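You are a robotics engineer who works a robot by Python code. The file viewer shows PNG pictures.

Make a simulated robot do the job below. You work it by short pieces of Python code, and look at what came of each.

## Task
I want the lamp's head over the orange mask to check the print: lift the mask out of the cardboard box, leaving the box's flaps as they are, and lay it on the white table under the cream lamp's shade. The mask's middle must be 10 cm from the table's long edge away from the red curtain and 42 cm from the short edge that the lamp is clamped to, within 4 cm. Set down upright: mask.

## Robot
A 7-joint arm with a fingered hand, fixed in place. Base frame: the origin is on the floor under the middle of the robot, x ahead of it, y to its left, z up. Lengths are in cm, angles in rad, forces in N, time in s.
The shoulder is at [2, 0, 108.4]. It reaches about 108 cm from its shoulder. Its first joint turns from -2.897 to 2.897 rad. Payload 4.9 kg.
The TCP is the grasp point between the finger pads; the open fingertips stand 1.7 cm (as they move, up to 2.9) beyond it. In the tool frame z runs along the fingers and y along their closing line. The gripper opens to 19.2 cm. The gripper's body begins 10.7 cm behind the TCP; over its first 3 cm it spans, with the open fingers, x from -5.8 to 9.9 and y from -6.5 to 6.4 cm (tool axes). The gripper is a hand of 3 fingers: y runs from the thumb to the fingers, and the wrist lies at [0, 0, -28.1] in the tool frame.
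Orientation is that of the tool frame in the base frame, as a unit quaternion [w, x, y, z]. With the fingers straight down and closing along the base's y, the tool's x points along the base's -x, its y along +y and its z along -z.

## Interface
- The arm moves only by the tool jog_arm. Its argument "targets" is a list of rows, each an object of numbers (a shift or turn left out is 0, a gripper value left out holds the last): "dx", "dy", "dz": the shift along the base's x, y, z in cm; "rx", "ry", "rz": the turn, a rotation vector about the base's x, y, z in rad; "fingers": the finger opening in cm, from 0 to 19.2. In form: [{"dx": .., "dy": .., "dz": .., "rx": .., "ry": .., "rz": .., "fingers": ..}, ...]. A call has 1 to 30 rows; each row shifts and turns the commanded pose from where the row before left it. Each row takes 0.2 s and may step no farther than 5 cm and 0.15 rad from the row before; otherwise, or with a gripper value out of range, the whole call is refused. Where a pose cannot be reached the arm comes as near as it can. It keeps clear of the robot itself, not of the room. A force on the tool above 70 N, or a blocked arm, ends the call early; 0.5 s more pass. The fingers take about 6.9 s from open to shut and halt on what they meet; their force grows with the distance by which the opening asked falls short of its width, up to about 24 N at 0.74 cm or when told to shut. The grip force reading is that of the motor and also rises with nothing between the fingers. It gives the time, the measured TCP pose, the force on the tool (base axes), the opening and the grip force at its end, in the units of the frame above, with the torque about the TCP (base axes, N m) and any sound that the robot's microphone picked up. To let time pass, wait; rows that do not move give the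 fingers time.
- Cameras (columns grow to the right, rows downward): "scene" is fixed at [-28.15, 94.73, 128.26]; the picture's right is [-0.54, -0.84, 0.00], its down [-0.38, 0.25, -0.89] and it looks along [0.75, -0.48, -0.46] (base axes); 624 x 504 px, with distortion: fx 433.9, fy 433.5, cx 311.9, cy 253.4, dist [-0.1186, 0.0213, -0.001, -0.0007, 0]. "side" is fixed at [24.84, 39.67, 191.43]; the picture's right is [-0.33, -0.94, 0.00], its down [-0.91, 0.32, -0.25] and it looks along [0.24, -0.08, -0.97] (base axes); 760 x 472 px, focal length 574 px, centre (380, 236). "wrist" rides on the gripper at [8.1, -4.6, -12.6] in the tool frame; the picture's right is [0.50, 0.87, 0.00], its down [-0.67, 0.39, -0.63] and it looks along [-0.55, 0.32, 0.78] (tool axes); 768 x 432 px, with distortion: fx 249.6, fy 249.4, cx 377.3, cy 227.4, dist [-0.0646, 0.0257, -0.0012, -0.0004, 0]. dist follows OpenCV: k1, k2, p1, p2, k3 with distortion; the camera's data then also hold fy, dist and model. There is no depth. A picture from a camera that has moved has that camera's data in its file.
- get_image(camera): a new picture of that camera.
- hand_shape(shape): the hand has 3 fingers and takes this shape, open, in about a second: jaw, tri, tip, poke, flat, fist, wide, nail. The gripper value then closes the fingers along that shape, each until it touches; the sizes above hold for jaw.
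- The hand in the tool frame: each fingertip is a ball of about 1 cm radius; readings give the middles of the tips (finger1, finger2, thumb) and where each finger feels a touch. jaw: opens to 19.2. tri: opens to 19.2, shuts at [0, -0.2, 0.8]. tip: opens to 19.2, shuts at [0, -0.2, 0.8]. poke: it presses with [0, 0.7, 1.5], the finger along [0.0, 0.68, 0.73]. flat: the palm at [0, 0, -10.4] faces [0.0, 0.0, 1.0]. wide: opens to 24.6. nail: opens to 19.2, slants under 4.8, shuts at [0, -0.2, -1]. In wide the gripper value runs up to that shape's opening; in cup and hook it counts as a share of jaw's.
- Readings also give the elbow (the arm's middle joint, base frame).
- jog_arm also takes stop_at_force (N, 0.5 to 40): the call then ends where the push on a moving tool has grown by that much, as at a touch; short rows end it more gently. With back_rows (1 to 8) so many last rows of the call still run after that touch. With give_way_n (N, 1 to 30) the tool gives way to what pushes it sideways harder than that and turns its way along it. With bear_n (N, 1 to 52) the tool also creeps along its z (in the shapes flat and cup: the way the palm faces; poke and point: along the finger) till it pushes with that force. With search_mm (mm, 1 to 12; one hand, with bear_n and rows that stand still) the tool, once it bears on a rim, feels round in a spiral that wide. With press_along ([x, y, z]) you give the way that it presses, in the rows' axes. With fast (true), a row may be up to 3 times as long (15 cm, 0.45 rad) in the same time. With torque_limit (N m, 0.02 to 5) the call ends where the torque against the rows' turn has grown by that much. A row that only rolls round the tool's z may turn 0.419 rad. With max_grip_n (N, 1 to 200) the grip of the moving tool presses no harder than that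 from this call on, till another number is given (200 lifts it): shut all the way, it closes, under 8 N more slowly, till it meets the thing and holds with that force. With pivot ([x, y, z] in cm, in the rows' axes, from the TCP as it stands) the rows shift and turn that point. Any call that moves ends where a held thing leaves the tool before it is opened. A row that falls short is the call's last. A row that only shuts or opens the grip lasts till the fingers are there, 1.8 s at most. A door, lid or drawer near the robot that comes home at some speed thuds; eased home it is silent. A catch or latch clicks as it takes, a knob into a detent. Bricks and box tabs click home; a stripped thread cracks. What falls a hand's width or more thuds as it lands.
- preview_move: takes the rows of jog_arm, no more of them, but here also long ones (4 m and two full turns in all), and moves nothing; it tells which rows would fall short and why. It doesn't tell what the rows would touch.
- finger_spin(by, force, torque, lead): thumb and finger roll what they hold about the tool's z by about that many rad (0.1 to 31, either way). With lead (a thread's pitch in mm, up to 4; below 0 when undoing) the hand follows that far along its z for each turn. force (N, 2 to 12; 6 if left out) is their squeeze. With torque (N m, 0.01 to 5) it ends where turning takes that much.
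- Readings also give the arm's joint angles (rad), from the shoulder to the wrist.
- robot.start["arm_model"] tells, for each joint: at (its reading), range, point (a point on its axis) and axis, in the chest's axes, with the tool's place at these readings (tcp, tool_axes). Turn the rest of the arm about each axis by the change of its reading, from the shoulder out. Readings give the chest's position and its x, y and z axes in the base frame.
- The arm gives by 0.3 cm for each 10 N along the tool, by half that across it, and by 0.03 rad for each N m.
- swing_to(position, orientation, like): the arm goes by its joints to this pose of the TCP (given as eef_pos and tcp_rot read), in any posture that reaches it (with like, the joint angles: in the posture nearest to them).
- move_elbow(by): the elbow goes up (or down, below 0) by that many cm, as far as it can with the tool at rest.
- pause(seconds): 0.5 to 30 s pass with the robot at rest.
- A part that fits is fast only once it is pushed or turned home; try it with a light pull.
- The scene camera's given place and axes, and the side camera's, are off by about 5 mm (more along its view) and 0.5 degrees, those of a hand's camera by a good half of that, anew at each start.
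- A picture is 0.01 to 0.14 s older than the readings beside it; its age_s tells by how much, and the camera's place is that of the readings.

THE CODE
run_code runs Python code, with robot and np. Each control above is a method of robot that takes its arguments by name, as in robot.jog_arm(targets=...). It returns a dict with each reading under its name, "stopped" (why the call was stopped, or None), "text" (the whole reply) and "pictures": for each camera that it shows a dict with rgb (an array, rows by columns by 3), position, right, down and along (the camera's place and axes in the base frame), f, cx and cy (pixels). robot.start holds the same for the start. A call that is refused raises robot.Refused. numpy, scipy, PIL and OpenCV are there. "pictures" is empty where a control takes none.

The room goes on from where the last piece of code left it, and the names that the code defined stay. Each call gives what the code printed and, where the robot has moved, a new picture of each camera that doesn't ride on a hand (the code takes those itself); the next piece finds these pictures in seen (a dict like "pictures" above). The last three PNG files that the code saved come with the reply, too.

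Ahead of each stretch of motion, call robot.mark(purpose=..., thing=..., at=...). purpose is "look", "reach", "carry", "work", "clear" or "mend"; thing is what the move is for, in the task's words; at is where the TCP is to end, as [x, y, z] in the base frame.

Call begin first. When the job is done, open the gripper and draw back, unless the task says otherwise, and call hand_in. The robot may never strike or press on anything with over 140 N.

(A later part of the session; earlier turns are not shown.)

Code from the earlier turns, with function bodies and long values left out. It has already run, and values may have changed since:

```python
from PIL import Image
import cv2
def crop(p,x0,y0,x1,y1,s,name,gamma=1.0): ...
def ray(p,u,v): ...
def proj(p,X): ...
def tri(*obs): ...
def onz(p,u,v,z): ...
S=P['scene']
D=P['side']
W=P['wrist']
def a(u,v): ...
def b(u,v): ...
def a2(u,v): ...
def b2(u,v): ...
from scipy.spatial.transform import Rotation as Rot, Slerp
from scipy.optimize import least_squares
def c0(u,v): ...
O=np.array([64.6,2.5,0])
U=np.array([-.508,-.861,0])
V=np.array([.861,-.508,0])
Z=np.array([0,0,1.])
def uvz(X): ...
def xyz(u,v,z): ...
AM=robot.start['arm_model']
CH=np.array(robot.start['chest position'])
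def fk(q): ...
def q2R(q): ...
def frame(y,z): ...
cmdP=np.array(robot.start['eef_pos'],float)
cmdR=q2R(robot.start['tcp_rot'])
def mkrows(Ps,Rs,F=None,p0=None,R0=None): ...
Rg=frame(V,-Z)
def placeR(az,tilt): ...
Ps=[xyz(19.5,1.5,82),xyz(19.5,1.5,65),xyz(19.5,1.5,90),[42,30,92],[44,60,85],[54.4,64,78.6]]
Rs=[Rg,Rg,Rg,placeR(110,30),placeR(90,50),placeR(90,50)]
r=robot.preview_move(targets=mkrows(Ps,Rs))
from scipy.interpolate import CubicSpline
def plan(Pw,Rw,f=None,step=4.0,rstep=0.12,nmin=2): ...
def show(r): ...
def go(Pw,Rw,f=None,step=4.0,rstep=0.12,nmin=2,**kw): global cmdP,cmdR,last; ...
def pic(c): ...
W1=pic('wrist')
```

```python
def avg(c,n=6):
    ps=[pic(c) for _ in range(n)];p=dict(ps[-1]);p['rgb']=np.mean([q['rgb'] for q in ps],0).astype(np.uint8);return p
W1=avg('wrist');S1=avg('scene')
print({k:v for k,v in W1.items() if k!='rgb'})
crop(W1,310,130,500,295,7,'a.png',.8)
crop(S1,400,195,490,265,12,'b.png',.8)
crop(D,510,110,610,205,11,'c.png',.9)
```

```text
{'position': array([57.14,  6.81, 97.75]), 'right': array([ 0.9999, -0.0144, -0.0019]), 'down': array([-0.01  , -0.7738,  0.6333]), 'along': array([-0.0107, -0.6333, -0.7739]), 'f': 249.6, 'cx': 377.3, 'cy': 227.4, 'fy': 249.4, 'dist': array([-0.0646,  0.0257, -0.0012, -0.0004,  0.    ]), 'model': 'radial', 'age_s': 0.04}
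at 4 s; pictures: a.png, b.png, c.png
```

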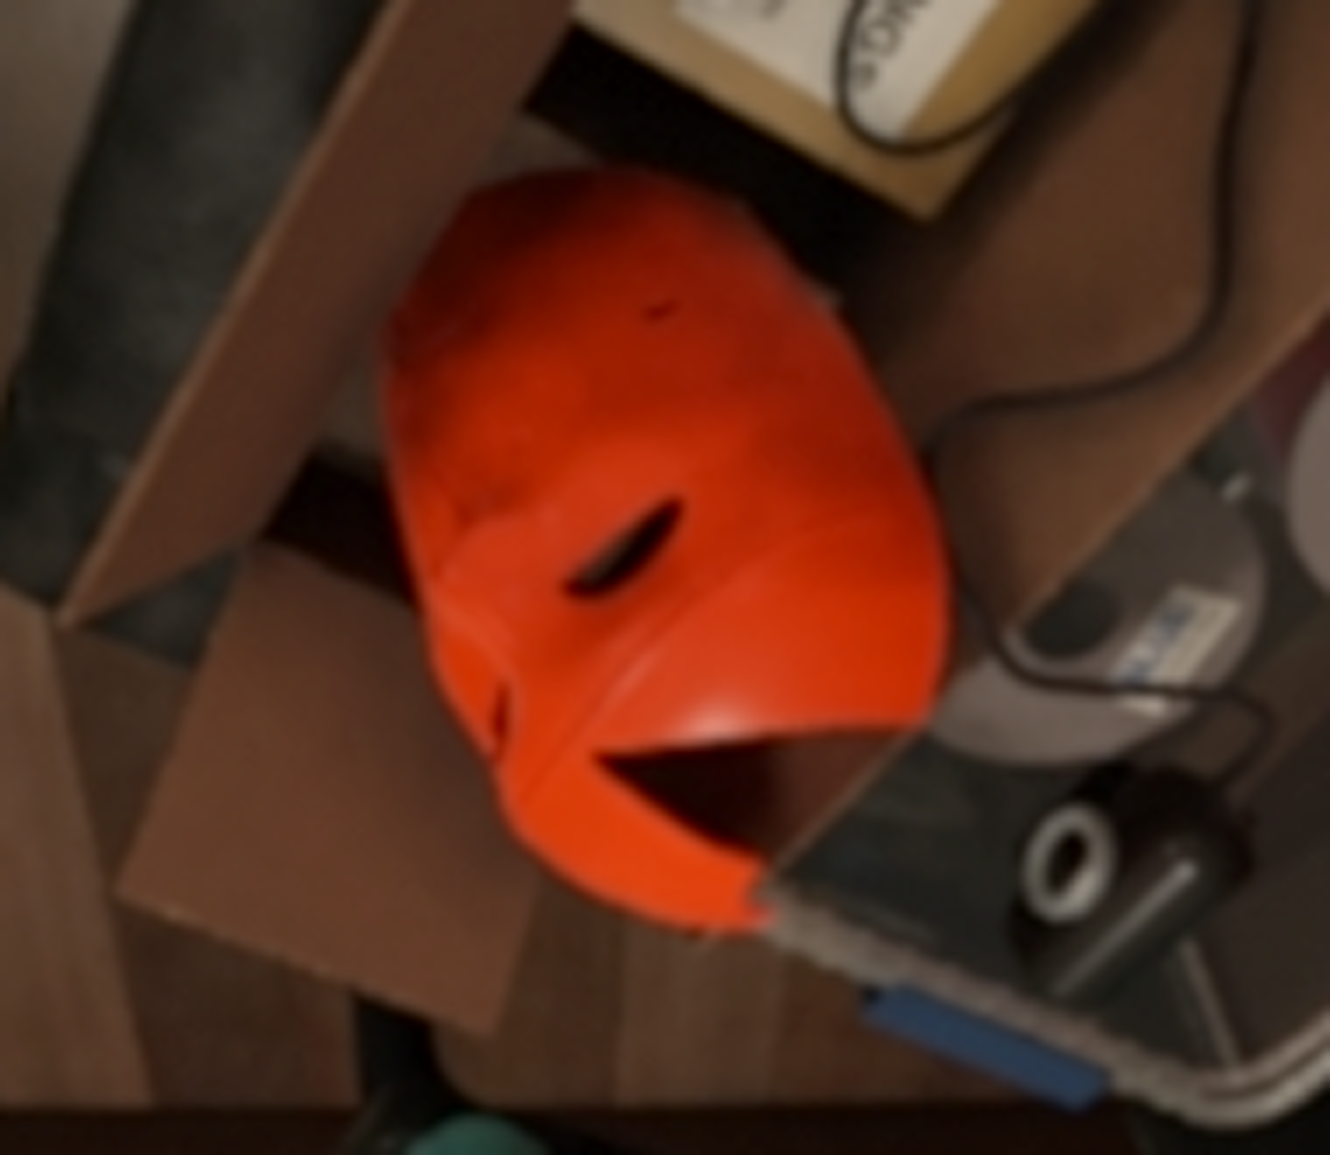

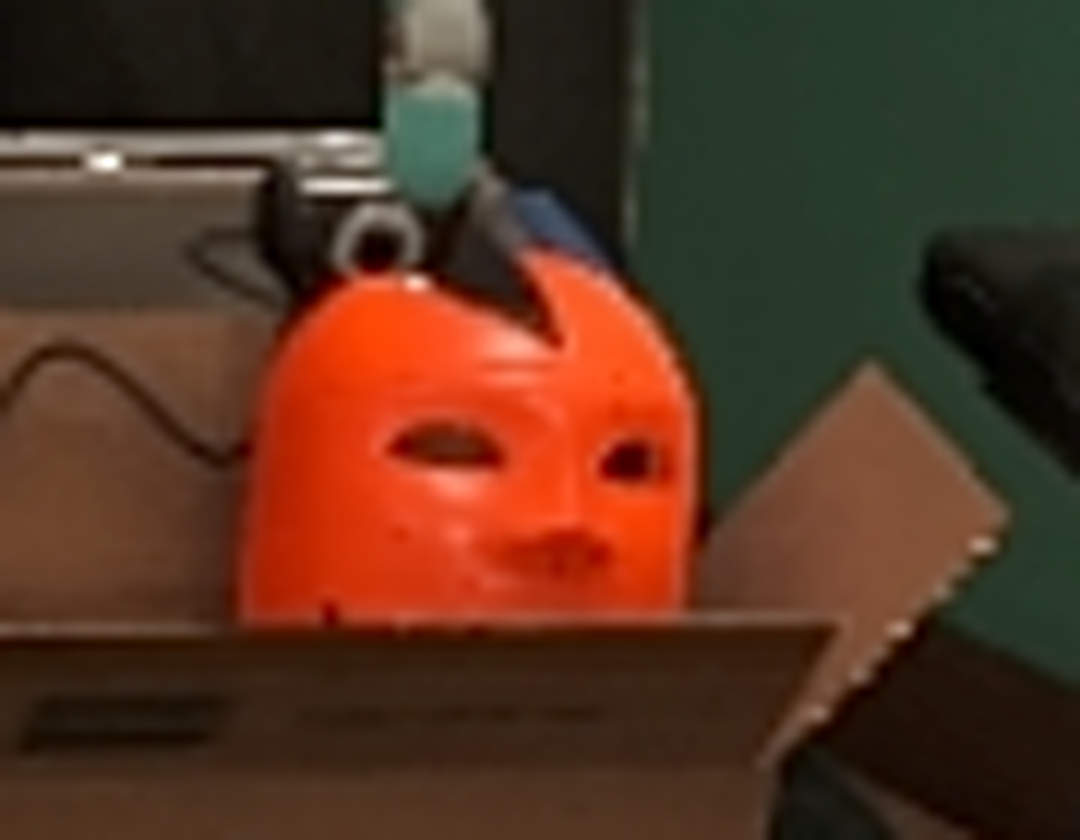

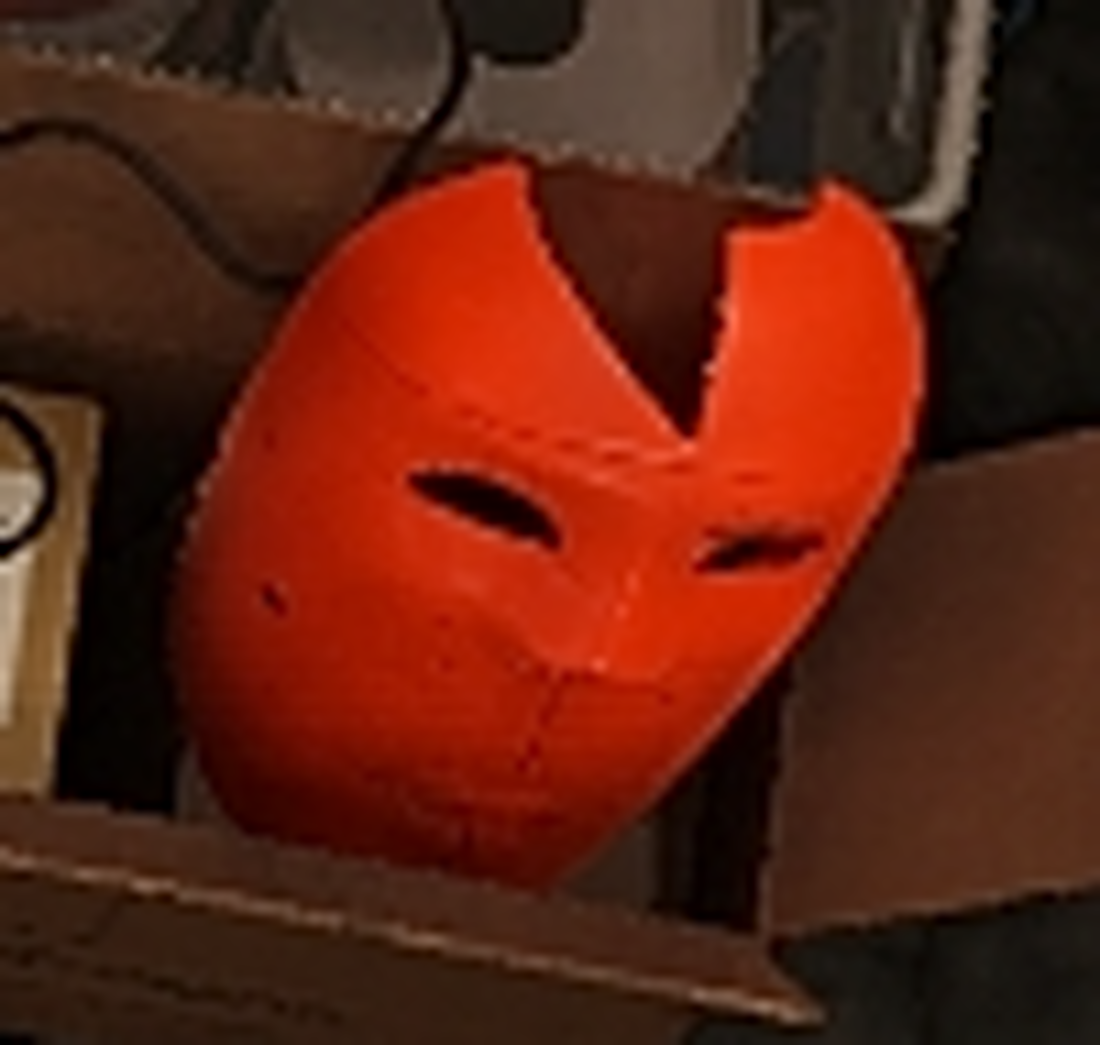

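```python
def px(x0,y0,s): return lambda u,v:(x0+(u+.5)/s-.5,y0+(v+.5)/s-.5)
w7=px(310,130,7);w2=px(0,0,2);d11=px(510,110,11);d6=px(440,80,6);s12=px(400,195,12);s7=px(360,185,7);w06=px(0,70,6);d3=px(10,40,3);s3=px(40,40,3)
OBS={
'hole':dict(W1=w7(660,311),D=d11(273,597),S=s12(330,612),W=w06(508,533)),
'eLo':dict(W1=w7(682,499),D=d11(405,480),S=s12(387,450),W=w06(302,563)),
'eLi':dict(W1=w7(566,592),D=d11(562,545),S=s12(505,460),W=w06(168,472)),
'notch':dict(W1=w7(592,760),D=d11(690,440),S=s12(560,348)),
'hornL':dict(W1=w7(928,722),D=d11(520,160)),
'hornR':dict(W1=w7(775,918),D=d11(828,182)),
'nose':dict(W1=w7(440,592),D=d11(598,665),W=w06(152,388)),
'ffr':dict(W1=w7(62,625),D=d11(822,1020),S=s12(838,622)),
'bfr':dict(W1=w7(250,545),D=d11(765,940),S=s12(768,768)),
'rff':dict(W1=w7(118,888),D=d6(1060,652),S=s12(1008,518)),
'rfb':dict(W1=w7(492,1035),D=d6(1090,397),S=s12(873,360)),
'bear':dict(W1=w7(932,220),D=d11(103,403),W=w06(645,620)),
'lens':dict(W1=w7(1068,860),D=d6(787,135),S=s12(378,247)),
'lfb':dict(W1=w2(1115,168),D=d6(135,215),S=s7(75,287)),
'lff':dict(W1=w2(971,32),D=d6(84,463)),
'ffl':dict(W1=w2(817,108),D=d6(215,606),S=s7(252,437)),
'bfl':dict(W1=w2(866,133),D=d6(203,572),S=s7(217,522)),
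'bkl':dict(W1=w2(1057,288),D=d6(298,185),S=s7(183,254)),
'bfrb':dict(D=d6(737,798),S=s7(690,762),W=w06(612,60)),
'switch':dict(D=d3(698,445),S=s3(587,608),W=(325,319.5)),
'clothfr':dict(D=d3(678,602),S=s3(583,690),W=(356,299)),
'clothbr':dict(D=d3(580,320),S=s3(474,597)),
'cap':dict(D=d3(275,178),S=s3(313,397)),
'mug':dict(D=d3(222,818),S=s3(226,728)),
}
CAM=dict(S=S,D=D,W=W,W1=W1)
def adj(p,x):
    q=dict(p);B=np.stack([p['right'],p['down'],p['along']],1)
    q['position']=p['position']+B@x[:3];B2=B@Rot.from_rotvec(x[3:]).as_matrix()
    q['right'],q['down'],q['along']=B2.T;return q
def cams(x): return {k:adj(p,x[{'S':0,'D':6,'W':12}[k[0]]:][:6]) for k,p in CAM.items()}
sig=np.r_[[.35,.35,.6,.006,.006,.006]*2,[.2,.2,.3,.0035,.0035,.0035]]
KNOWN=[]
def BA():
    global CA,PT,XC
    names=list(OBS);X0=np.array([tri(*[(CAM[c],*uv) for c,uv in OBS[n].items()])[0] for n in names])
    def res(x):
        C=cams(x);X=x[18:].reshape(-1,3);r=[x[:18]/sig]
        for i,n in enumerate(names):
            for c,uv in OBS[n].items(): r.append((proj(C[c],X[i])[0]-uv)/.6)
        for c,Xk,uv,s in KNOWN: r.append((proj(C[c],Xk)[0]-uv)/s)
        return np.concatenate(r)
    s=least_squares(res,np.r_[np.zeros(18),X0.ravel()],loss='soft_l1',x_scale=np.r_[sig,np.ones(X0.size)])
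    XC=s.x[:18];CA=cams(s.x);PT=dict(zip(names,s.x[18:].reshape(-1,3)))
    print((XC/sig).round(1),s.cost)
    for n in names: print(n,PT[n].round(1),uvz(PT[n]),[round(float(np.linalg.norm(proj(CA[c],PT[n])[0]-uv)),1) for c,uv in OBS[n].items()])
def tipsW(r): return np.array(r['eef_pos'])+q2R(r['tcp_rot']).apply(np.array(r['fingertips']))
t0=tipsW(robot.start);t1=tipsW(last)
print(proj(S,t0),[s7(728,385),s7(152,120),s7(838,122)],proj(S,t1),s12(435,160),proj(D,t0),proj(D,t1),proj(W1,t1)*2)
BA()
```

```text
[[463.29346698 240.94437792]
 [381.30490683 204.18965582]
 [480.10988589 202.36864903]] [(463.57142857142856, 239.57142857142856), (381.2857142857143, 201.71428571428572), (479.2857142857143, 202.0)] [[394.14676816 190.3513805 ]
 [450.42374439 189.83484597]
 [437.45782605 208.31096456]] (435.7916666666667, 207.875) [[384.13819338 516.36343893]
 [343.87200107 392.4469507 ]
 [463.97171448 415.54819322]] [[484.89972221 124.00900407]
 [574.60618534 140.33937185]
 [518.44193371 205.75594745]] [[1107.01468643  253.41943859]
 [ 763.41622199  603.73867488]
 [ 422.47465252  252.22777562]]
[-0.1  0.2 -1.3 -0.4  1.   0.   0.5  0.6  0.7 -0.5 -0.7  0.  -0.3  0.2
 -0.3 -0.6 -0.7 -0.5] 13.426435277269196
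hole [ 60.7 -11.1  63.3] [13.7  3.5 63.3] [0.1, 0.1, 0.1, 0.2]
eLo [ 60.9 -12.9  67.9] [15.1  4.6 67.9] [0.1, 0.3, 0.1, 0.1]
eLi [ 58.6 -15.2  68. ] [18.3  3.8 68. ] [0.3, 0.5, 0.4, 0.4]
notch [ 59.  -17.5  70.6] [20.1  5.4 70.6] [0.2, 0.2, 0.1]
hornL [ 66.  -16.9  70.3] [15.9 11.1 70.3] [0.1, 0.2]
hornR [ 63.4 -22.6  70.5] [22.2 11.7 70.5] [0.0, 0.0]
nose [ 55.9 -15.3  67.5] [19.8  1.5 67.5] [0.8, 0.8, 0.2]
ffr [ 47.4 -16.6  67.1] [25.2 -5.1 67.1] [0.3, 0.1, 0.5]
bfr [ 50.7 -19.2  60.3] [25.7 -1.  60.3] [0.1, 0.1, 0.3]
rff [ 47.8 -24.1  68. ] [31.5 -1.  68. ] [0.5, 0.8, 0.2]
rfb [ 56.9 -29.6  68.1] [31.6  9.7 68.1] [0.3, 0.2, 0.3]
bear [ 67.7 -11.2  58.4] [10.2  9.6 58.4] [0.1, 0.1, 0.1]
lens [ 70.8 -23.   68.4] [18.9 18.3 68.4] [0.3, 0.2, 0.3]
lfb [76.   2.1 68.3] [-5.5 10.  68.3] [0.1, 0.2, 0.3]
lff [66.9  7.7 68.2] [-5.6 -0.6 68.2] [0.1, 0.2]
ffl [60.1  4.7 67.2] [ 0.4 -5.  67.2] [0.3, 0.8, 0.1]
bfl [63.9  2.9 60.6] [ 0.1 -0.8 60.6] [0.5, 0.9, 0.4]
bkl [74.8 -4.1 69. ] [ 0.5 12.1 69. ] [0.2, 0.3, 0.2]
bfrb [ 50.6 -19.3  46. ] [25.9 -1.  46. ] [0.8, 0.7, 0.6]
switch [71.9 54.2 77.1] [-48.2 -20.   77.1] [0.2, 0.4, 0.1]
clothfr [62.3 59.  74.4] [-47.5 -30.7  74.4] [0.1, 0.3, 0.5]
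clothbr [85.2 60.2 74.4] [-60.1 -11.6  74.4] [0.4, 0.7]
cap [89.3 71.6 95.6] [-72.1 -13.9  95.6] [0.1, 0.1]
mug [55.2 88.1 83.7] [-68.9 -51.5  83.7] [0.2, 0.2]
at 4 s; pictures: none, as the robot has not moved
```

```python
def plane(p,a_,b_):
    o,r1=ray(p,*a_);_,r2=ray(p,*b_);n=np.cross(r1,r2);return o,n/np.linalg.norm(n)
def hit(p,uv,pl):
    o,r=ray(p,*uv);return o+r*((pl[0]-o)@pl[1])/(r@pl[1])
pl=plane(CA['W1'],w7(528,112),w7(835,298));print('grey left',uvz(hit(CA['D'],d11(178,800),pl)))
pl=plane(CA['W1'],w7(315,440),w7(385,480));print('grey right',uvz(hit(CA['D'],d11(652,870),pl)))
print('horn top R',uvz(tri((CA['W1'],*w7(762,862)),(CA['D'],*d11(728,232)))[0]),tri((CA['W1'],*w7(762,862)),(CA['D'],*d11(728,232)),(CA['S'],*s12(520,255))))
for z in [54,55,56,57]:
    print(z,[uvz(onz(CA['W1'],*w7(*q),z)).tolist() for q in [(385,340),(420,250),(470,190),(540,172),(620,168),(680,180),(740,205),(835,298)]])
    print('  D',[uvz(onz(CA['D'],*d11(*q),z)).tolist() for q in [(170,640),(180,720),(205,780),(240,828),(545,888)]])
# seam curve
seamW=[(530,790),(600,700),(660,635),(720,585),(790,545),(870,512)]
seamD=[(320,320),(380,368),(460,410),(540,440),(620,458),(690,468),(760,475)]
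def curve(c1,l1,c2,l2):
    l2=np.array(l2,float);t=np.linspace(0,len(l2)-1,200);L=np.stack([np.interp(t,range(len(l2)),l2[:,k]) for k in (0,1)],1)
    for q in l1:
        best=min([tri((CA[c1],*q),(CA[c2],*m)) for m in L],key=lambda x:x[1][0]);print(uvz(best[0]),best[1][0])
curve('W1',[w7(*q) for q in seamW],'D',[d11(*q) for q in seamD])
print('rim')
curve('W1',[w7(*q) for q in [(740,205),(790,262),(840,325),(885,400),(925,470),(948,560),(945,660),(928,722)]],'W',[w06(*q) for q in [(625,548),(520,607),(420,655),(320,682),(230,692),(150,685),(75,670)]])
def enh(p,x0,y0,x1,y1,s,name,g=.5):
    im=p['rgb'][y0:y1,x0:x1].astype(np.float32)/255
    im=cv2.resize(im**g,None,fx=s,fy=s,interpolation=cv2.INTER_LANCZOS4)
    im=im+1.2*(im-cv2.GaussianBlur(im,(0,0),s*1.5))
    Image.fromarray((np.clip(im,0,1)*255).astype(np.uint8)).save(name)
enh(W1,345,135,460,275,8,'a.png')
```

```text
grey left [13.6  1.5 56. ]
grey right [23.9  1.4 57.4]
horn top R [20.   9.6 71.6] (array([ 62.6, -19.6,  71.8]), [0.06, 0.02, 0.08])
54 [[21.9, 0.6, 54.0], [19.0, 0.2, 54.0], [16.8, 0.5, 54.0], [15.5, 1.8, 54.0], [14.3, 3.6, 54.0], [13.8, 5.1, 54.0], [13.6, 6.9, 54.0], [14.5, 10.8, 54.0]]
  D [[13.3, 6.1, 54.0], [13.8, 4.3, 54.0], [14.5, 2.9, 54.0], [15.5, 1.9, 54.0], [22.5, 1.8, 54.0]]
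55 [[21.4, 0.4, 55.0], [18.6, -0.0, 55.0], [16.4, 0.3, 55.0], [15.1, 1.6, 55.0], [14.0, 3.3, 55.0], [13.5, 4.8, 55.0], [13.3, 6.6, 55.0], [14.2, 10.3, 55.0]]
  D [[13.1, 5.7, 55.0], [13.6, 3.8, 55.0], [14.3, 2.5, 55.0], [15.3, 1.5, 55.0], [22.2, 1.4, 55.0]]
56 [[20.9, 0.2, 56.0], [18.1, -0.2, 56.0], [16.1, 0.1, 56.0], [14.8, 1.4, 56.0], [13.7, 3.0, 56.0], [13.2, 4.5, 56.0], [13.0, 6.2, 56.0], [13.9, 9.9, 56.0]]
  D [[12.9, 5.3, 56.0], [13.4, 3.4, 56.0], [14.1, 2.1, 56.0], [15.1, 1.1, 56.0], [22.0, 1.0, 56.0]]
57 [[20.4, -0.0, 57.0], [17.7, -0.4, 57.0], [15.7, -0.1, 57.0], [14.4, 1.1, 57.0], [13.4, 2.8, 57.0], [12.9, 4.2, 57.0], [12.7, 5.9, 57.0], [13.5, 9.4, 57.0]]
  D [[12.7, 4.9, 57.0], [13.2, 3.0, 57.0], [14.0, 1.7, 57.0], [14.9, 0.7, 57.0], [21.7, 0.6, 57.0]]
[17.4  2.2 75.8] 0.0
[18.3  4.4 71.1] 0.0
[16.7  4.9 70.5] 0.0
[15.3  5.4 70.1] 0.0
[13.5  5.6 70.9] 0.01
[12.3  6.7 70.4] 0.06
rim
[11.9  5.  59.7] 0.11
[12.2  6.5 60.4] 0.01
[12.1  7.4 62.7] 0.01
[12.2  8.1 65.3] 0.0
[12.5  9.1 66.9] 0.01
[13.2  9.7 68.9] 0.0
[14.4 10.2 70.5] 0.0
[15.5 10.5 71. ] 0.01
at 4 s; pictures: a.png
```

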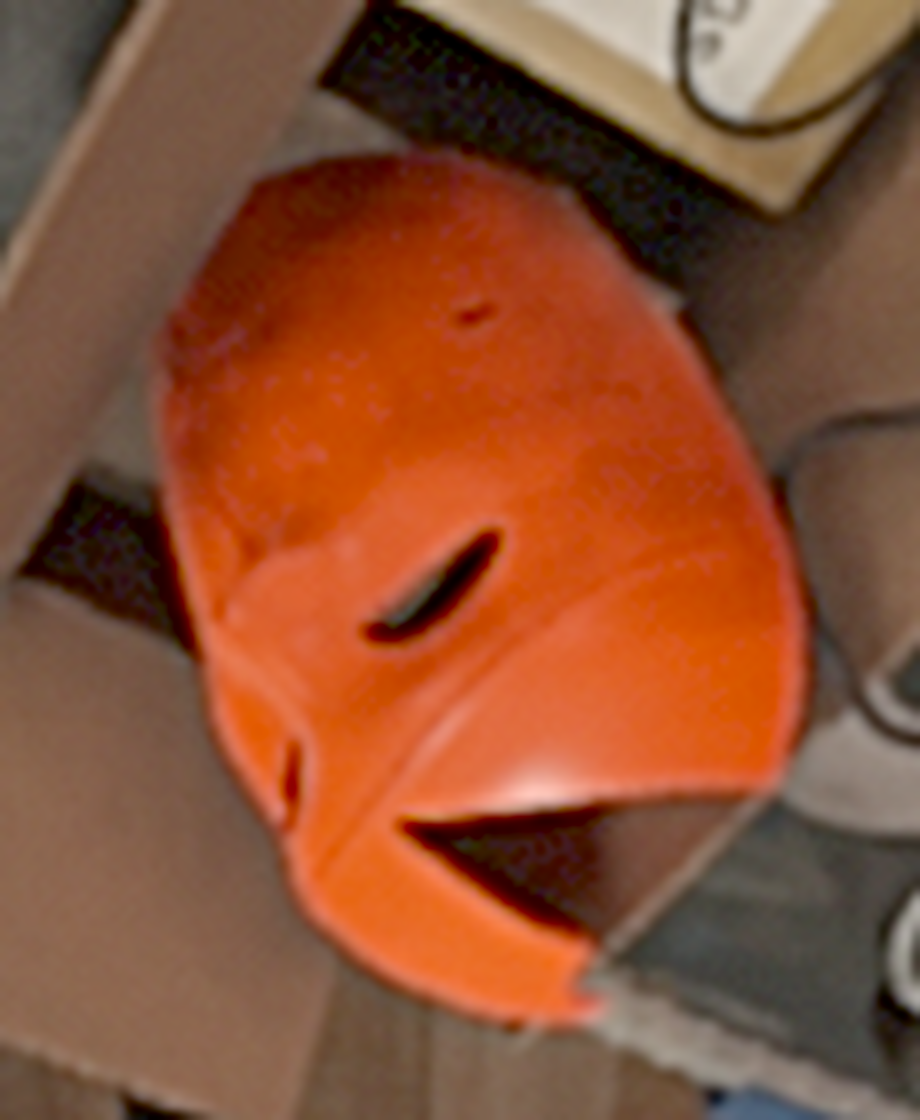

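```python
Dc,Sc,W1c,W0c=CA['D'],CA['S'],CA['W1'],CA['W']
print('flap top',[uvz(onz(Dc,*d11(*q),69)).tolist() for q in [(0,55),(400,128),(700,178),(945,232)]],[uvz(onz(W1c,*w7(*q),69)).tolist() for q in [(1320,318),(1100,540),(900,745),(775,870)]])
Rt=q2R(last['tcp_rot']);Pt=np.array(last['eef_pos'])
for q in [(372,257),(335,372),(370,780)]:
    for off in [1.1,1.4]:
        X=hit(W1c,w2(*q),(Pt+Rt.apply([off,0,0]),Rt.apply([1,0,0])));print(q,off,Rt.inv().apply(X-Pt).round(1))
R0=q2R(robot.start['tcp_rot']);P0=np.array(robot.start['eef_pos'])
crop(S,365,0,545,255,5,'a.png',.8)
crop(S,160,100,270,200,10,'b.png',1)
crop(D,95,175,225,285,9,'c.png',1)
```

```text
flap top [[5.2, 12.0, 69.0], [13.7, 12.0, 69.0], [20.0, 12.1, 69.0], [25.2, 11.9, 69.0]] [[5.4, 12.1, 69.0], [11.2, 12.0, 69.0], [17.5, 11.9, 69.0], [22.1, 11.8, 69.0]]
(372, 257) 1.1 [  1.1 -10.4  -2.3]
(372, 257) 1.4 [  1.4 -10.1  -2.8]
(335, 372) 1.1 [ 1.1 -8.9 -5.9]
(335, 372) 1.4 [ 1.4 -8.7 -6.2]
(370, 780) 1.1 [  1.1  -5.5 -11.1]
(370, 780) 1.4 [  1.4  -5.5 -11.2]
at 4 s; pictures: a.png, b.png, c.png
```

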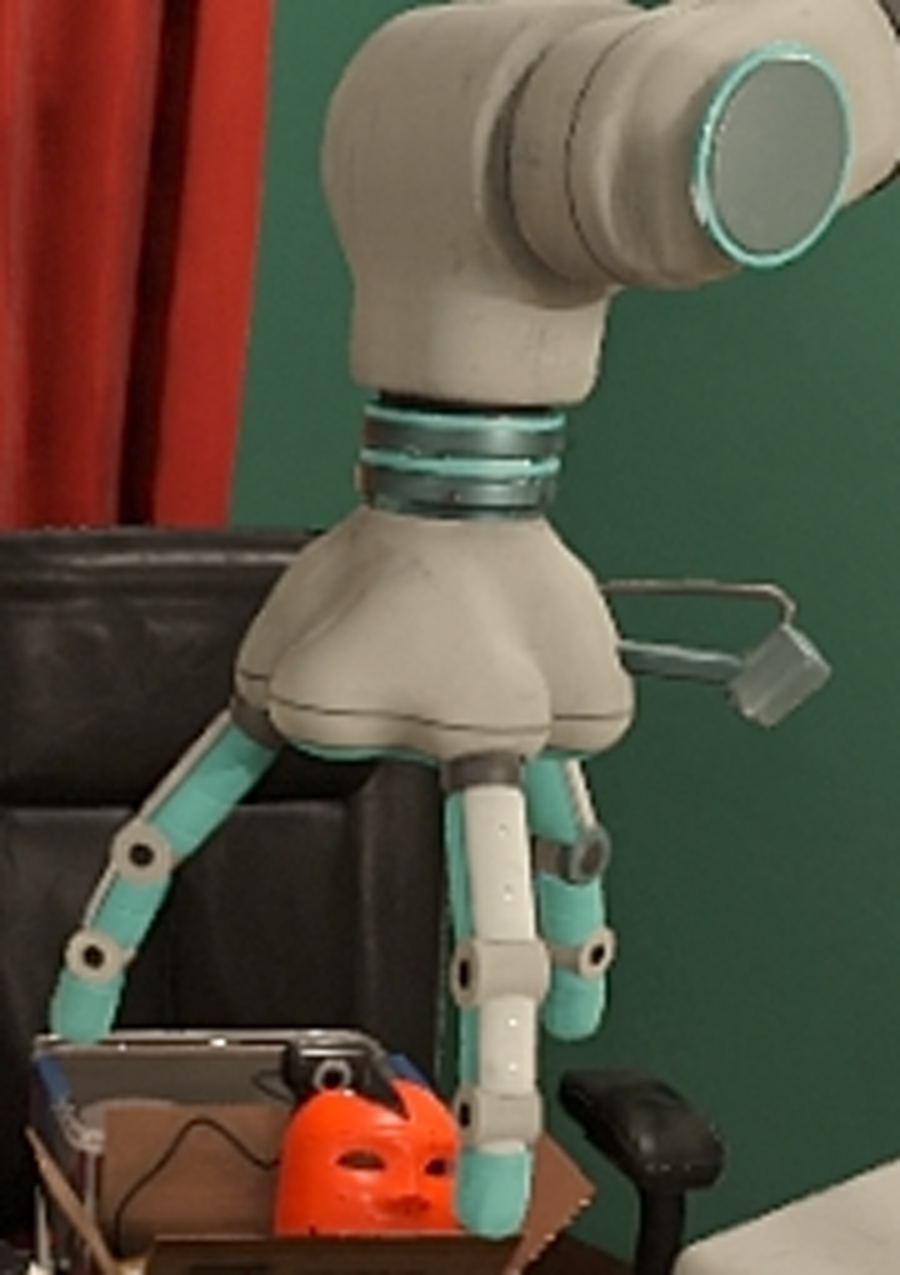

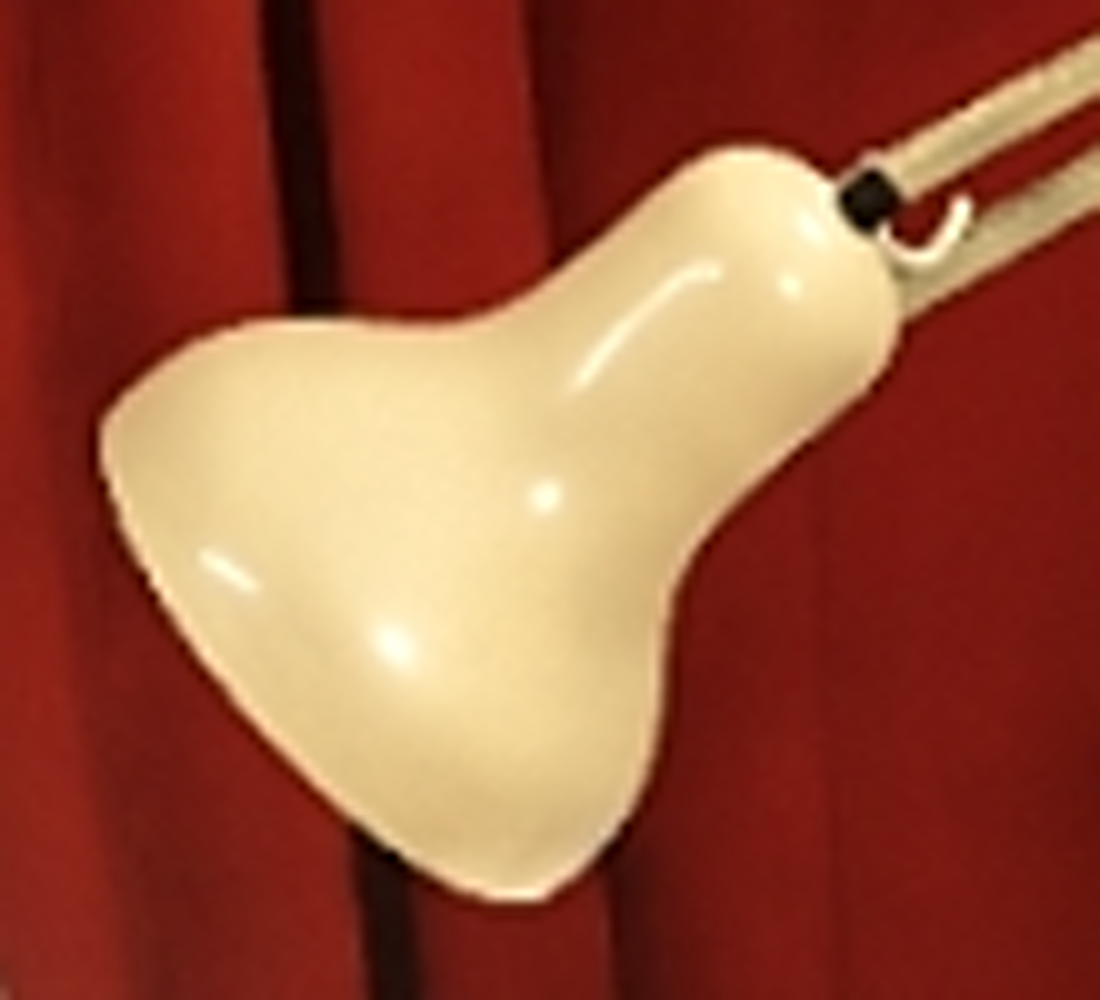

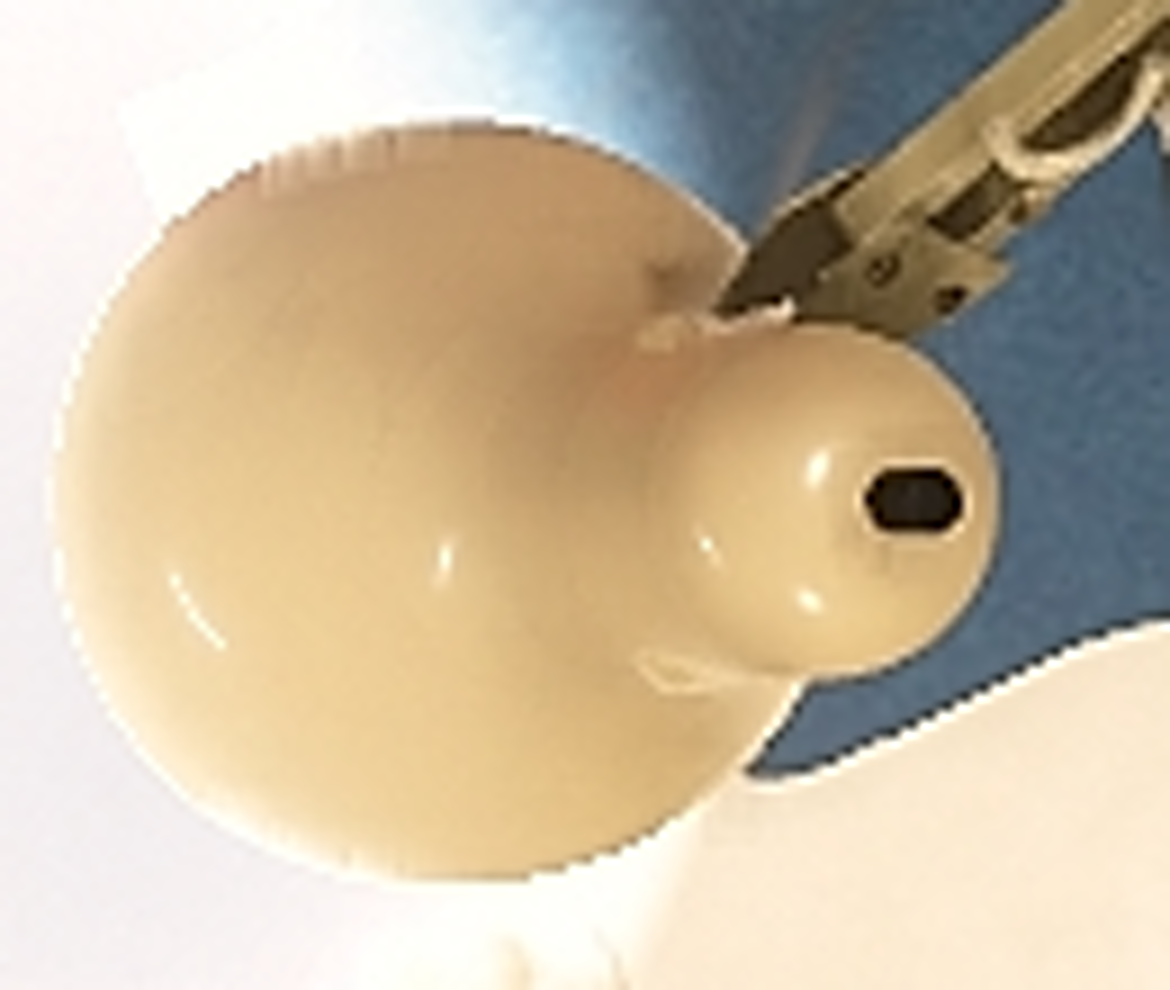

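```python
s10=px(160,100,10);d9=px(95,175,9)
sw=tri((Sc,*s10(868,200)),(Dc,*d9(913,498)));print(sw);sw=sw[0]
rimS=[s10(*q) for q in [(100,435),(125,530),(200,655),(300,775),(400,858),(470,895),(530,902)]]
rimD=[d9(*q) for q in [(55,500),(100,320),(250,170),(450,120),(650,165),(120,720),(280,850),(470,883),(650,840)]]
def circ(c,ax,r,n=360):
    e1=np.cross(ax,Z);e1/=np.linalg.norm(e1);e2=np.cross(ax,e1);t=np.linspace(0,2*np.pi,n,endpoint=False)
    return c+r*(np.outer(np.cos(t),e1)+np.outer(np.sin(t),e2))
def rs(x):
    ax=sw-x[:3];ax/=np.linalg.norm(ax);C=circ(x[:3],ax,x[3],2000);o=[]
    for cam,l in [(Sc,rimS),(Dc,rimD)]:
        pp=proj(cam,C);o+=[np.linalg.norm(pp-q,axis=1).min() for q in l]
    return o
s=least_squares(rs,[59,68,103,7],diff_step=1e-3);print(s.x,np.round(s.fun,1));LC=s.x[:3];LA=(sw-LC)/np.linalg.norm(sw-LC);LR=s.x[3]
C=circ(LC,LA,LR);print('axis',LA,np.linalg.norm(sw-LC),'lowest',C[C[:,2].argmin()],'front',C[C[:,0].argmin()])
LAMP=np.vstack([circ(LC+LA*h,LA,np.interp(h,[0,2,4,6,7.5,10,13,14.5,15.5],[LR,LR-.3,LR-1.4,4.2,3.3,2.8,2.6,1.5,.6]),48) for h in np.arange(0,15.6,.5)])
for n,x in [('front1',(260,1015)),('front2',(700,872)),('front3',(1200,697)),('right1',(1232,600)),('right2',(1165,420)),('right3',(1060,135)),('kb',(820,735)),('kb',(773,602)),('cloth',(678,602)),('cloth',(600,630)),('cloth',(510,666)),('tissue',(465,750)),('tissue',(425,810))]:
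    print(n,onz(Dc,*d3(*x),73 if n[0] in 'fr' else 74.2).round(1))
# mask silhouettes
def seg(p,box,s=4):
    x0,y0,x1,y1=box;im=cv2.resize(p['rgb'][y0:y1,x0:x1],None,fx=s,fy=s,interpolation=cv2.INTER_CUBIC).astype(float)
    m=((im[...,0]>3.0*im[...,1])&(im[...,0]>4.5*im[...,2])&(im[...,0]>40))|((im[...,0]>170)&(im[...,0]>1.7*im[...,1]))
    m=cv2.morphologyEx(m.astype(np.uint8),cv2.MORPH_OPEN,np.ones((5,5)))
    c=max(cv2.findContours(m,cv2.RETR_EXTERNAL,cv2.CHAIN_APPROX_NONE)[0],key=cv2.contourArea)[:,0]
    return (c+.5)/s-.5+[x0,y0]
SIL=dict(D=seg(D,(515,115,605,200)),S=seg(S1,(410,205,470,255)),W1=seg(W1,(350,140,460,275)),W=seg(W,(0,95,120,200)))
def draw(cam,box,s,sets,g=.8):
    x0,y0,x1,y1=box;im=(255*(cam['rgb'][y0:y1,x0:x1]/255.)**g).astype(np.uint8);im=cv2.resize(im,None,fx=s,fy=s,interpolation=cv2.INTER_CUBIC)
    for pts,col in sets:
        for q in pts: cv2.circle(im,(int((q[0]-x0+.5)*s),int((q[1]-y0+.5)*s)),1,col,-1)
    return im
BX=dict(D=(500,95,620,225),S=(380,165,500,295),W1=(345,140,465,270),W=(0,85,120,215))
ims=[draw(CA[k],BX[k],5,[(SIL[k],(0,255,0))]) for k in BX]
Image.fromarray(np.vstack([np.hstack(ims[:2]),np.hstack(ims[2:])])).save('a.png')
```

```text
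(array([ 53.1,  57.4, 113.1]), [0.09, 0.09])
[ 59.0340624   67.06365768 103.80335813   6.84468586] [0.2 0.3 0.2 0.3 0.4 0.1 0.9 0.8 0.4 0.8 1.1 1.  0.7 0.6 1.1 0.9]
axis [-0.40467436 -0.65901472  0.63398601] 14.663796450849372 lowest [56.76333042 63.36575648 98.51005789] front [ 52.77493521  69.08223026 101.90640898]
front1 [44.5 93.2 73. ]
front2 [44.  62.9 73. ]
front3 [44.3 26.8 73. ]
right1 [50.1 22.3 73. ]
right2 [64.3 22.2 73. ]
right3 [88.5 22.1 73. ]
kb [50.1 52.4 74.2]
kb [60.2 52.8 74.2]
cloth [62.4 59.1 74.2]
cloth [62.2 64.8 74.2]
cloth [61.8 71.3 74.2]
tissue [57.1 75.7 74.2]
tissue [54.  79.2 74.2]
at 4 s; pictures: a.png
```

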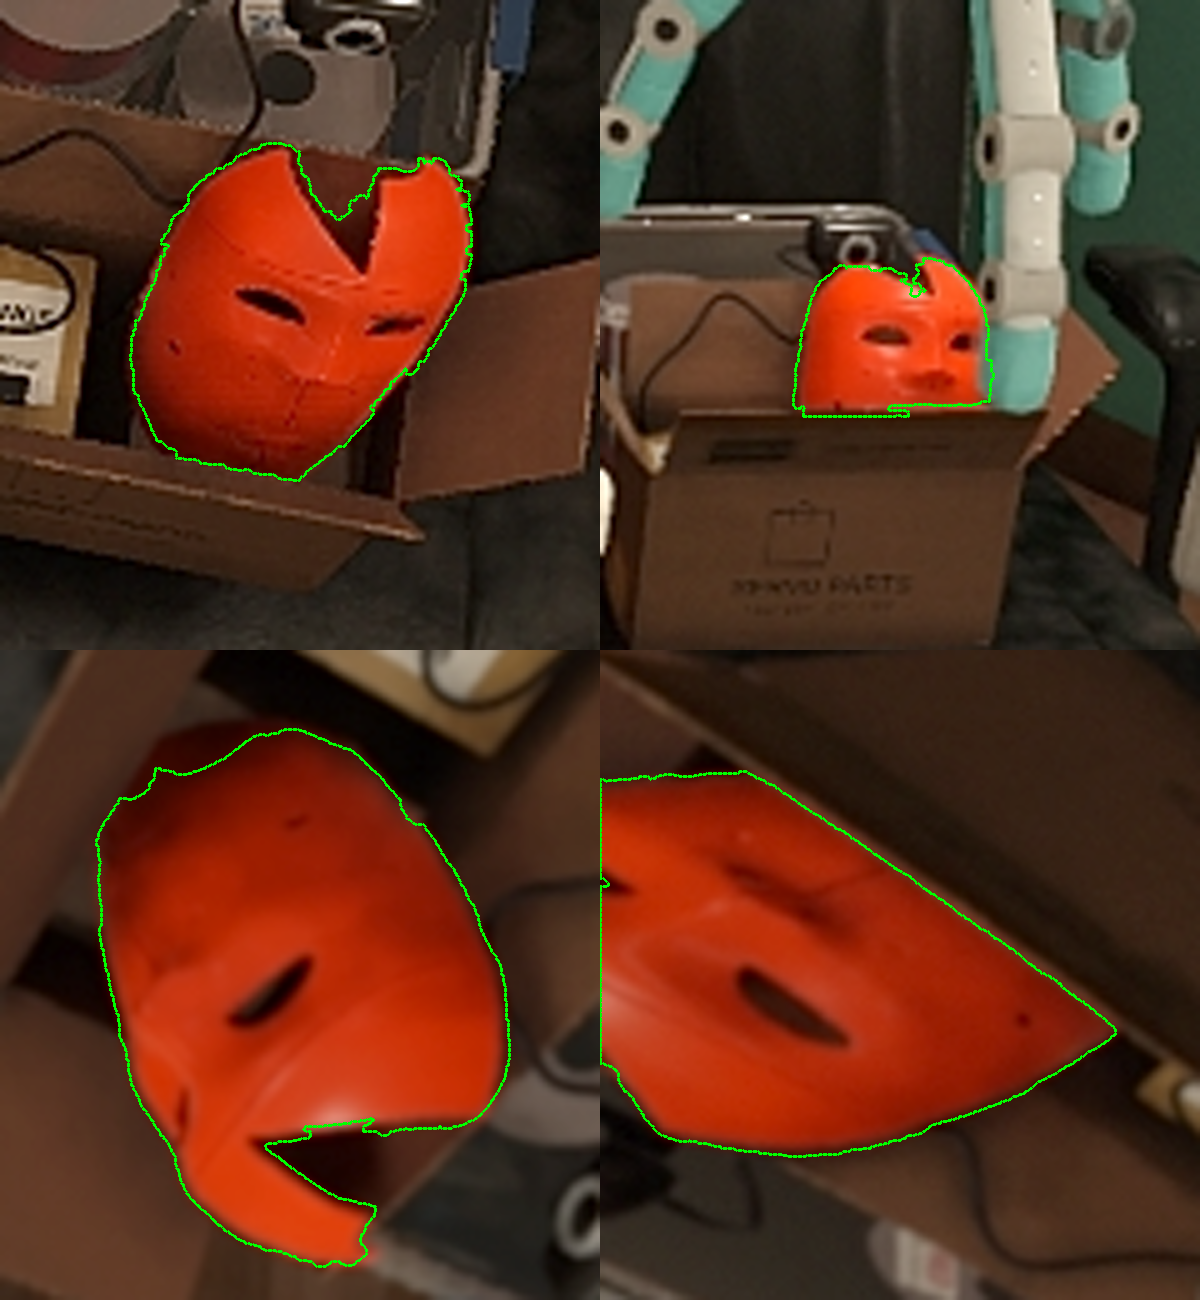

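```python
MS=dict(
D=[d11(*q) for q in [(490,160),(420,185),(350,238),(290,320),(230,430),(185,545),(170,640),(182,725),(210,795),(560,875),(640,800),(740,700),(830,595),(890,505),(920,420),(925,340),(900,255),(865,200)]],
W1=[w7(*q) for q in [(385,345),(384,440),(398,520),(505,810),(560,880),(640,918),(720,932),(945,660),(948,570),(928,475),(885,392),(840,325),(790,262),(742,207),(680,180),(620,168),(540,173),(475,190)]],
S=[s12(*q) for q in [(240,610),(245,500),(257,410),(280,345),(320,295),(600,272),(655,325),(688,390),(698,460),(693,540),(685,605)]],
W=[w06(*q) for q in [(620,550),(520,607),(420,655),(320,682),(230,692),(150,685),(10,252),(100,243),(175,238)]])
def mframe(x):
    yaw,t=x[3],x[4];lat=U*np.cos(yaw)+V*np.sin(yaw);bk=V*np.cos(yaw)-U*np.sin(yaw)
    return xyz(*x[:3]),lat,Z*np.cos(t)+bk*np.sin(t),-bk*np.cos(t)+Z*np.sin(t)
def prof(x,l): return np.where(l>0,np.clip(1-np.abs(l/x[7])**x[8],0,1)**.5,np.clip(1-np.abs(l/x[9])**x[10],0,1)**.5)
def mmesh(x,nl=50,na=41,zb=55.5):
    c,lat,lg,n=mframe(x);l=np.linspace(-x[9],x[11],nl);an=np.linspace(-np.pi/2,np.pi/2,na)
    k=prof(x,l)[:,None]
    X=c+(x[5]*k*np.sin(an))[...,None]*lat+(x[6]*k*np.cos(an))[...,None]*n+l[:,None,None]*lg
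    X=X.reshape(nl,na,3)
    for j in range(na):
        i=np.argmax(X[:,j,2]>=zb)
        if i>0:
            f=(zb-X[i-1,j,2])/(X[i,j,2]-X[i-1,j,2]);X[:i,j]=X[i-1,j]+f*(X[i,j]-X[i-1,j])
    return X.reshape(-1,3)
x0=np.array([19.3,8,64,.12,.36,7,7,9,3,11,2.5,7.5]);sx=np.array([2,2,1,.2,.2,2,2,2,1,3,1,1])
def rm(x,zb):
    X=mmesh(x,zb=zb);o=list((x-x0)/sx*.3)
    for k,l in MS.items():
        h=cv2.convexHull(proj(CA[k],X).astype(np.float32));o+=[cv2.pointPolygonTest(h,q,True) for q in l]
    c,lat,lg,n=mframe(x)
    for nme in ['hole','notch','eLo']:
        d=PT[nme]-c;o.append(30*(np.hypot(d@lat/x[5],d@n/x[6])-prof(x,d@lg)))
    for nme,sg in [('hornL',-1),('hornR',1)]:
        d=PT[nme]-c;o+=[3*(d@n),3*(d@lg-x[11]),3*(d@lat-sg*x[5]*prof(x,x[11]))]
    o.append(4*((PT['nose']-c)@lat))
    return np.array(o,float)
for zb in [54,55,56,57,55.5]:
    s=least_squares(rm,x0,args=(zb,),diff_step=1e-3,x_scale=sx);print(zb,s.x.round(2),round(s.cost,1))
MX=s.x;MM=mmesh(MX);print(s.fun.round(1))
ims=[draw(CA[k],BX[k],5,[(proj(CA[k],mmesh(MX,16,25)),(0,255,0))]) for k in BX]
Image.fromarray(np.vstack([np.hstack(ims[:2]),np.hstack(ims[2:])])).save('a.png')
```

```text
54 [19.05  9.06 63.77  0.07  0.26  6.67  7.53  8.1   3.01 20.88  1.84  7.38] 38.6
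55 [1.903e+01 8.730e+00 6.352e+01 5.000e-02 2.900e-01 6.680e+00 7.120e+00
 8.460e+00 3.140e+00 2.318e+01 1.620e+00 7.720e+00] 40.9
56 [1.898e+01 8.590e+00 6.414e+01 3.000e-02 3.200e-01 6.660e+00 6.640e+00
 7.980e+00 2.890e+00 2.250e+01 1.860e+00 7.230e+00] 47.1
57 [ 1.893e+01  8.340e+00  6.447e+01 -1.000e-02  3.600e-01  6.640e+00
  6.170e+00  7.870e+00  2.680e+00  2.463e+01  1.800e+00  7.050e+00] 58.3
55.5 [1.900e+01 8.650e+00 6.375e+01 4.000e-02 3.000e-01 6.680e+00 6.900e+00
 8.280e+00 3.080e+00 2.315e+01 1.710e+00 7.550e+00] 43.4
[-0.   0.1 -0.1 -0.1 -0.1 -0.  -0.  -0.1  0.   1.2 -0.2  0.  -0.   0.3
  1.2  1.5  0.2 -0.8 -0.5 -0.6 -0.9  2.2  2.7  1.1 -0.5 -1.4 -1.3 -0.8
 -0.4 -1.8  0.4 -0.8 -1.  -0.7 -1.8 -1.  -0.6  0.8  1.3  1.   0.5  0.1
 -0.2 -0.5  0.3 -0.1 -0.7 -1.9 -0.2  0.3  0.5  0.4  0.3 -0.4 -0.2 -0.5
 -0.6 -0.3 -0.  -1.8 -0.9 -0.3  0.2 -0.4 -0.2  0.7  1.7  2.9  2.  -2.1
 -1.6 -1.4 -1.5  1.1 -2.3 -0.7  0.1  1.9]
at 4 s; pictures: a.png
```

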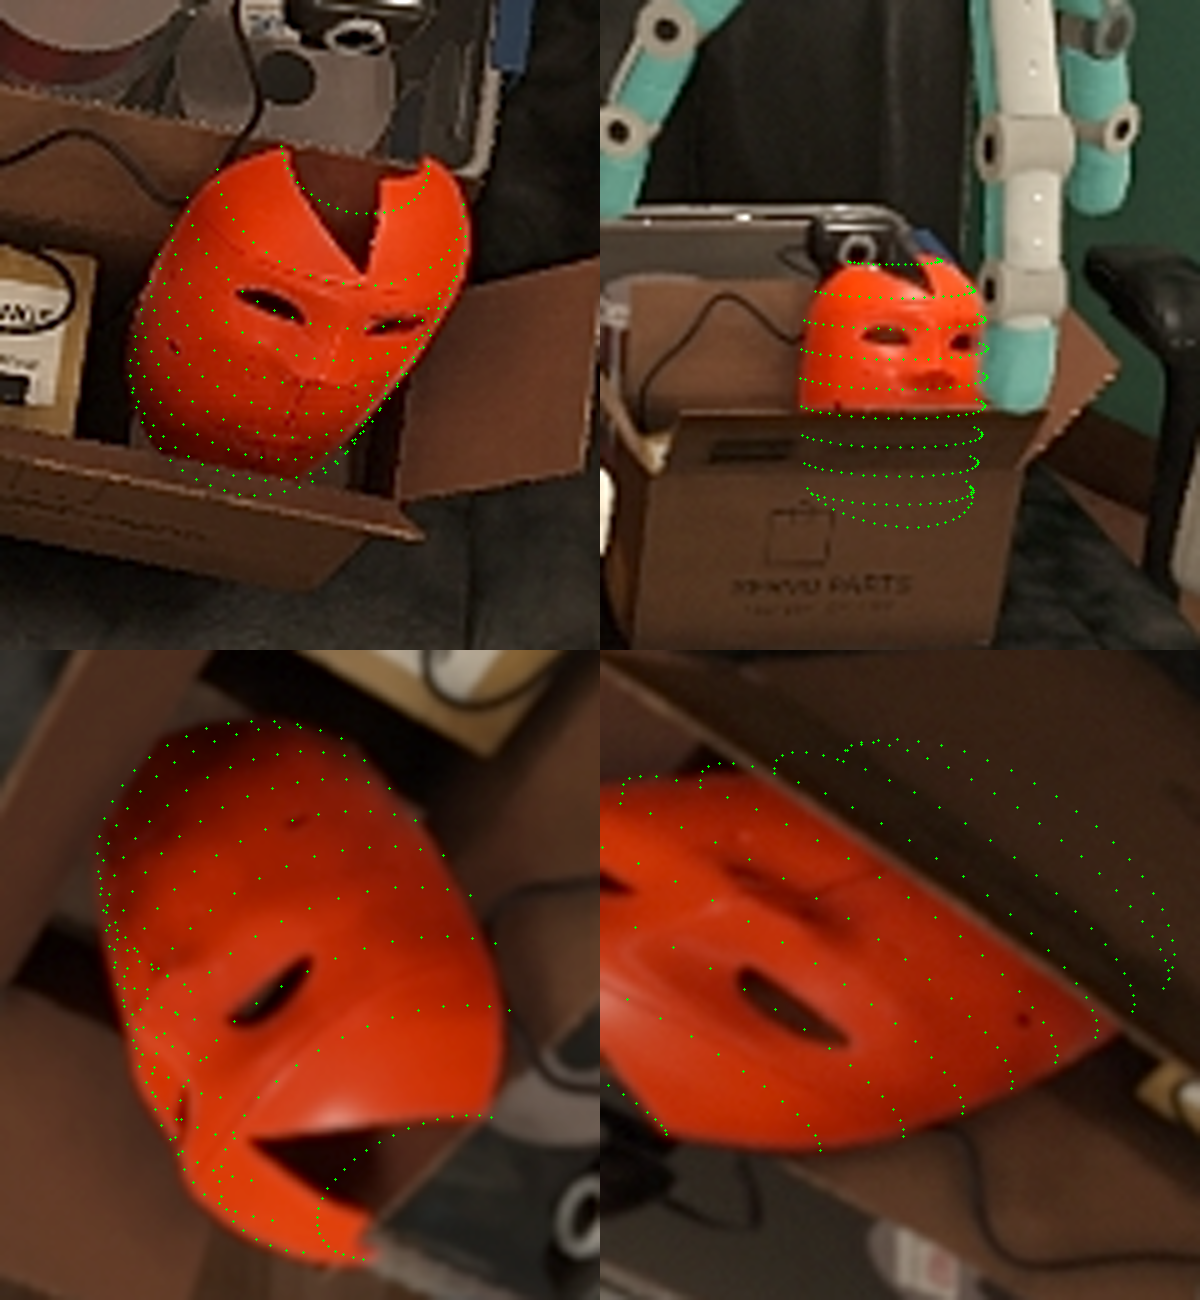

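```python
eRi=onz(Dc,*d11(695,570),68);eRo=onz(Dc,*d11(825,541),67.9);print(uvz(eRi),uvz(eRo),uvz(PT['eLi']),uvz(PT['eLo']))
def grasp(u,v,z,yaw,th,r=8.7):
    e=U*np.cos(yaw)+V*np.sin(yaw);bk=V*np.cos(yaw)-U*np.sin(yaw);th=np.radians(th)
    tz=-Z*np.cos(th)+bk*np.sin(th);fd=-bk*np.cos(th)-Z*np.sin(th)
    return xyz(u,v,z)+fd*r/2-.8*tz,frame(.5*fd-.866*e,tz)
GP,GR=grasp(19.3,6.3,65.5,.1,25)
PRE=GP-15*GR.apply([0,0,1]);print(GP,uvz(GP),PRE,uvz(PRE))
def tips(P,R,r): return P+R.apply([[.866*r,.5*r,.8],[-.866*r,.5*r,.8],[0,-r,.8]])
print(uvz(tips(GP,GR,9.9)),uvz(tips(GP,GR,8.6)))
Ps,Rs,_=plan([PRE],[GR],rstep=.14)
for p,R in zip(Ps,Rs): print(uvz(tips(p,R,10.3)).tolist())
print(robot.preview_move(targets=mkrows(list(Ps)+[GP],Rs+[GR]))['text'])
```

```text
[21.2  3.8 68. ] [23.8  5.  67.9] [18.3  3.8 68. ] [15.1  4.6 67.9]
[ 56.33568415 -15.52199247  64.38665679] [19.7  2.  64.4] [ 50.58302253 -12.86248585  77.98202029] [20.3 -4.3 78. ]
[[20.6 -6.5 59.5]
 [10.7  6.  65.8]
 [27.8  7.7 65.8]] [[20.5 -5.4 60. ]
 [11.9  5.5 65.5]
 [26.7  7.  65.5]]
[[-0.9, 0.7, 84.0], [16.9, 1.5, 84.2], [8.7, -14.3, 84.0]]
[[-0.7, -0.1, 83.6], [16.9, 2.3, 84.1], [10.2, -14.2, 83.6]]
[[-0.4, -1.4, 82.9], [16.8, 3.3, 84.0], [12.3, -13.9, 83.0]]
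[[0.2, -2.7, 82.2], [16.5, 4.2, 83.9], [14.4, -13.4, 82.5]]
[[0.9, -4.1, 81.5], [16.1, 4.9, 83.8], [16.5, -12.8, 82.0]]
[[1.8, -5.4, 80.8], [15.6, 5.5, 83.6], [18.4, -12.0, 81.6]]
[[2.9, -6.8, 80.0], [15.0, 5.9, 83.5], [20.2, -11.0, 81.2]]
[[4.2, -8.0, 79.3], [14.4, 6.1, 83.3], [21.9, -10.0, 80.9]]
[[5.7, -9.2, 78.5], [13.8, 6.1, 83.0], [23.4, -8.8, 80.6]]
[[7.3, -10.2, 77.7], [13.1, 5.9, 82.7], [24.7, -7.5, 80.4]]
[[9.0, -11.1, 77.0], [12.5, 5.5, 82.4], [25.8, -6.2, 80.2]]
[[10.9, -11.9, 76.2], [12.0, 4.9, 82.0], [26.8, -4.8, 80.0]]
[[12.8, -12.5, 75.5], [11.5, 4.2, 81.6], [27.6, -3.4, 79.9]]
[[14.9, -13.0, 74.8], [11.2, 3.3, 81.1], [28.1, -2.1, 79.7]]
[[17.0, -13.2, 74.1], [11.0, 2.2, 80.6], [28.5, -0.8, 79.6]]
[[19.1, -13.3, 73.5], [10.9, 1.1, 80.0], [28.7, 0.5, 79.5]]
[[20.5, -13.3, 73.1], [10.9, 0.3, 79.6], [28.7, 1.2, 79.5]]
[[21.2, -13.2, 72.9], [11.0, -0.2, 79.4], [28.7, 1.6, 79.4]]
every row is in reach
fingertips at the last pose, as now bent (base frame): [[48.0, -11.7, 59.3], [64.7, -9.5, 66.0], [57.1, -26.1, 66.0]]
at 4 s; pictures: scene, side
```

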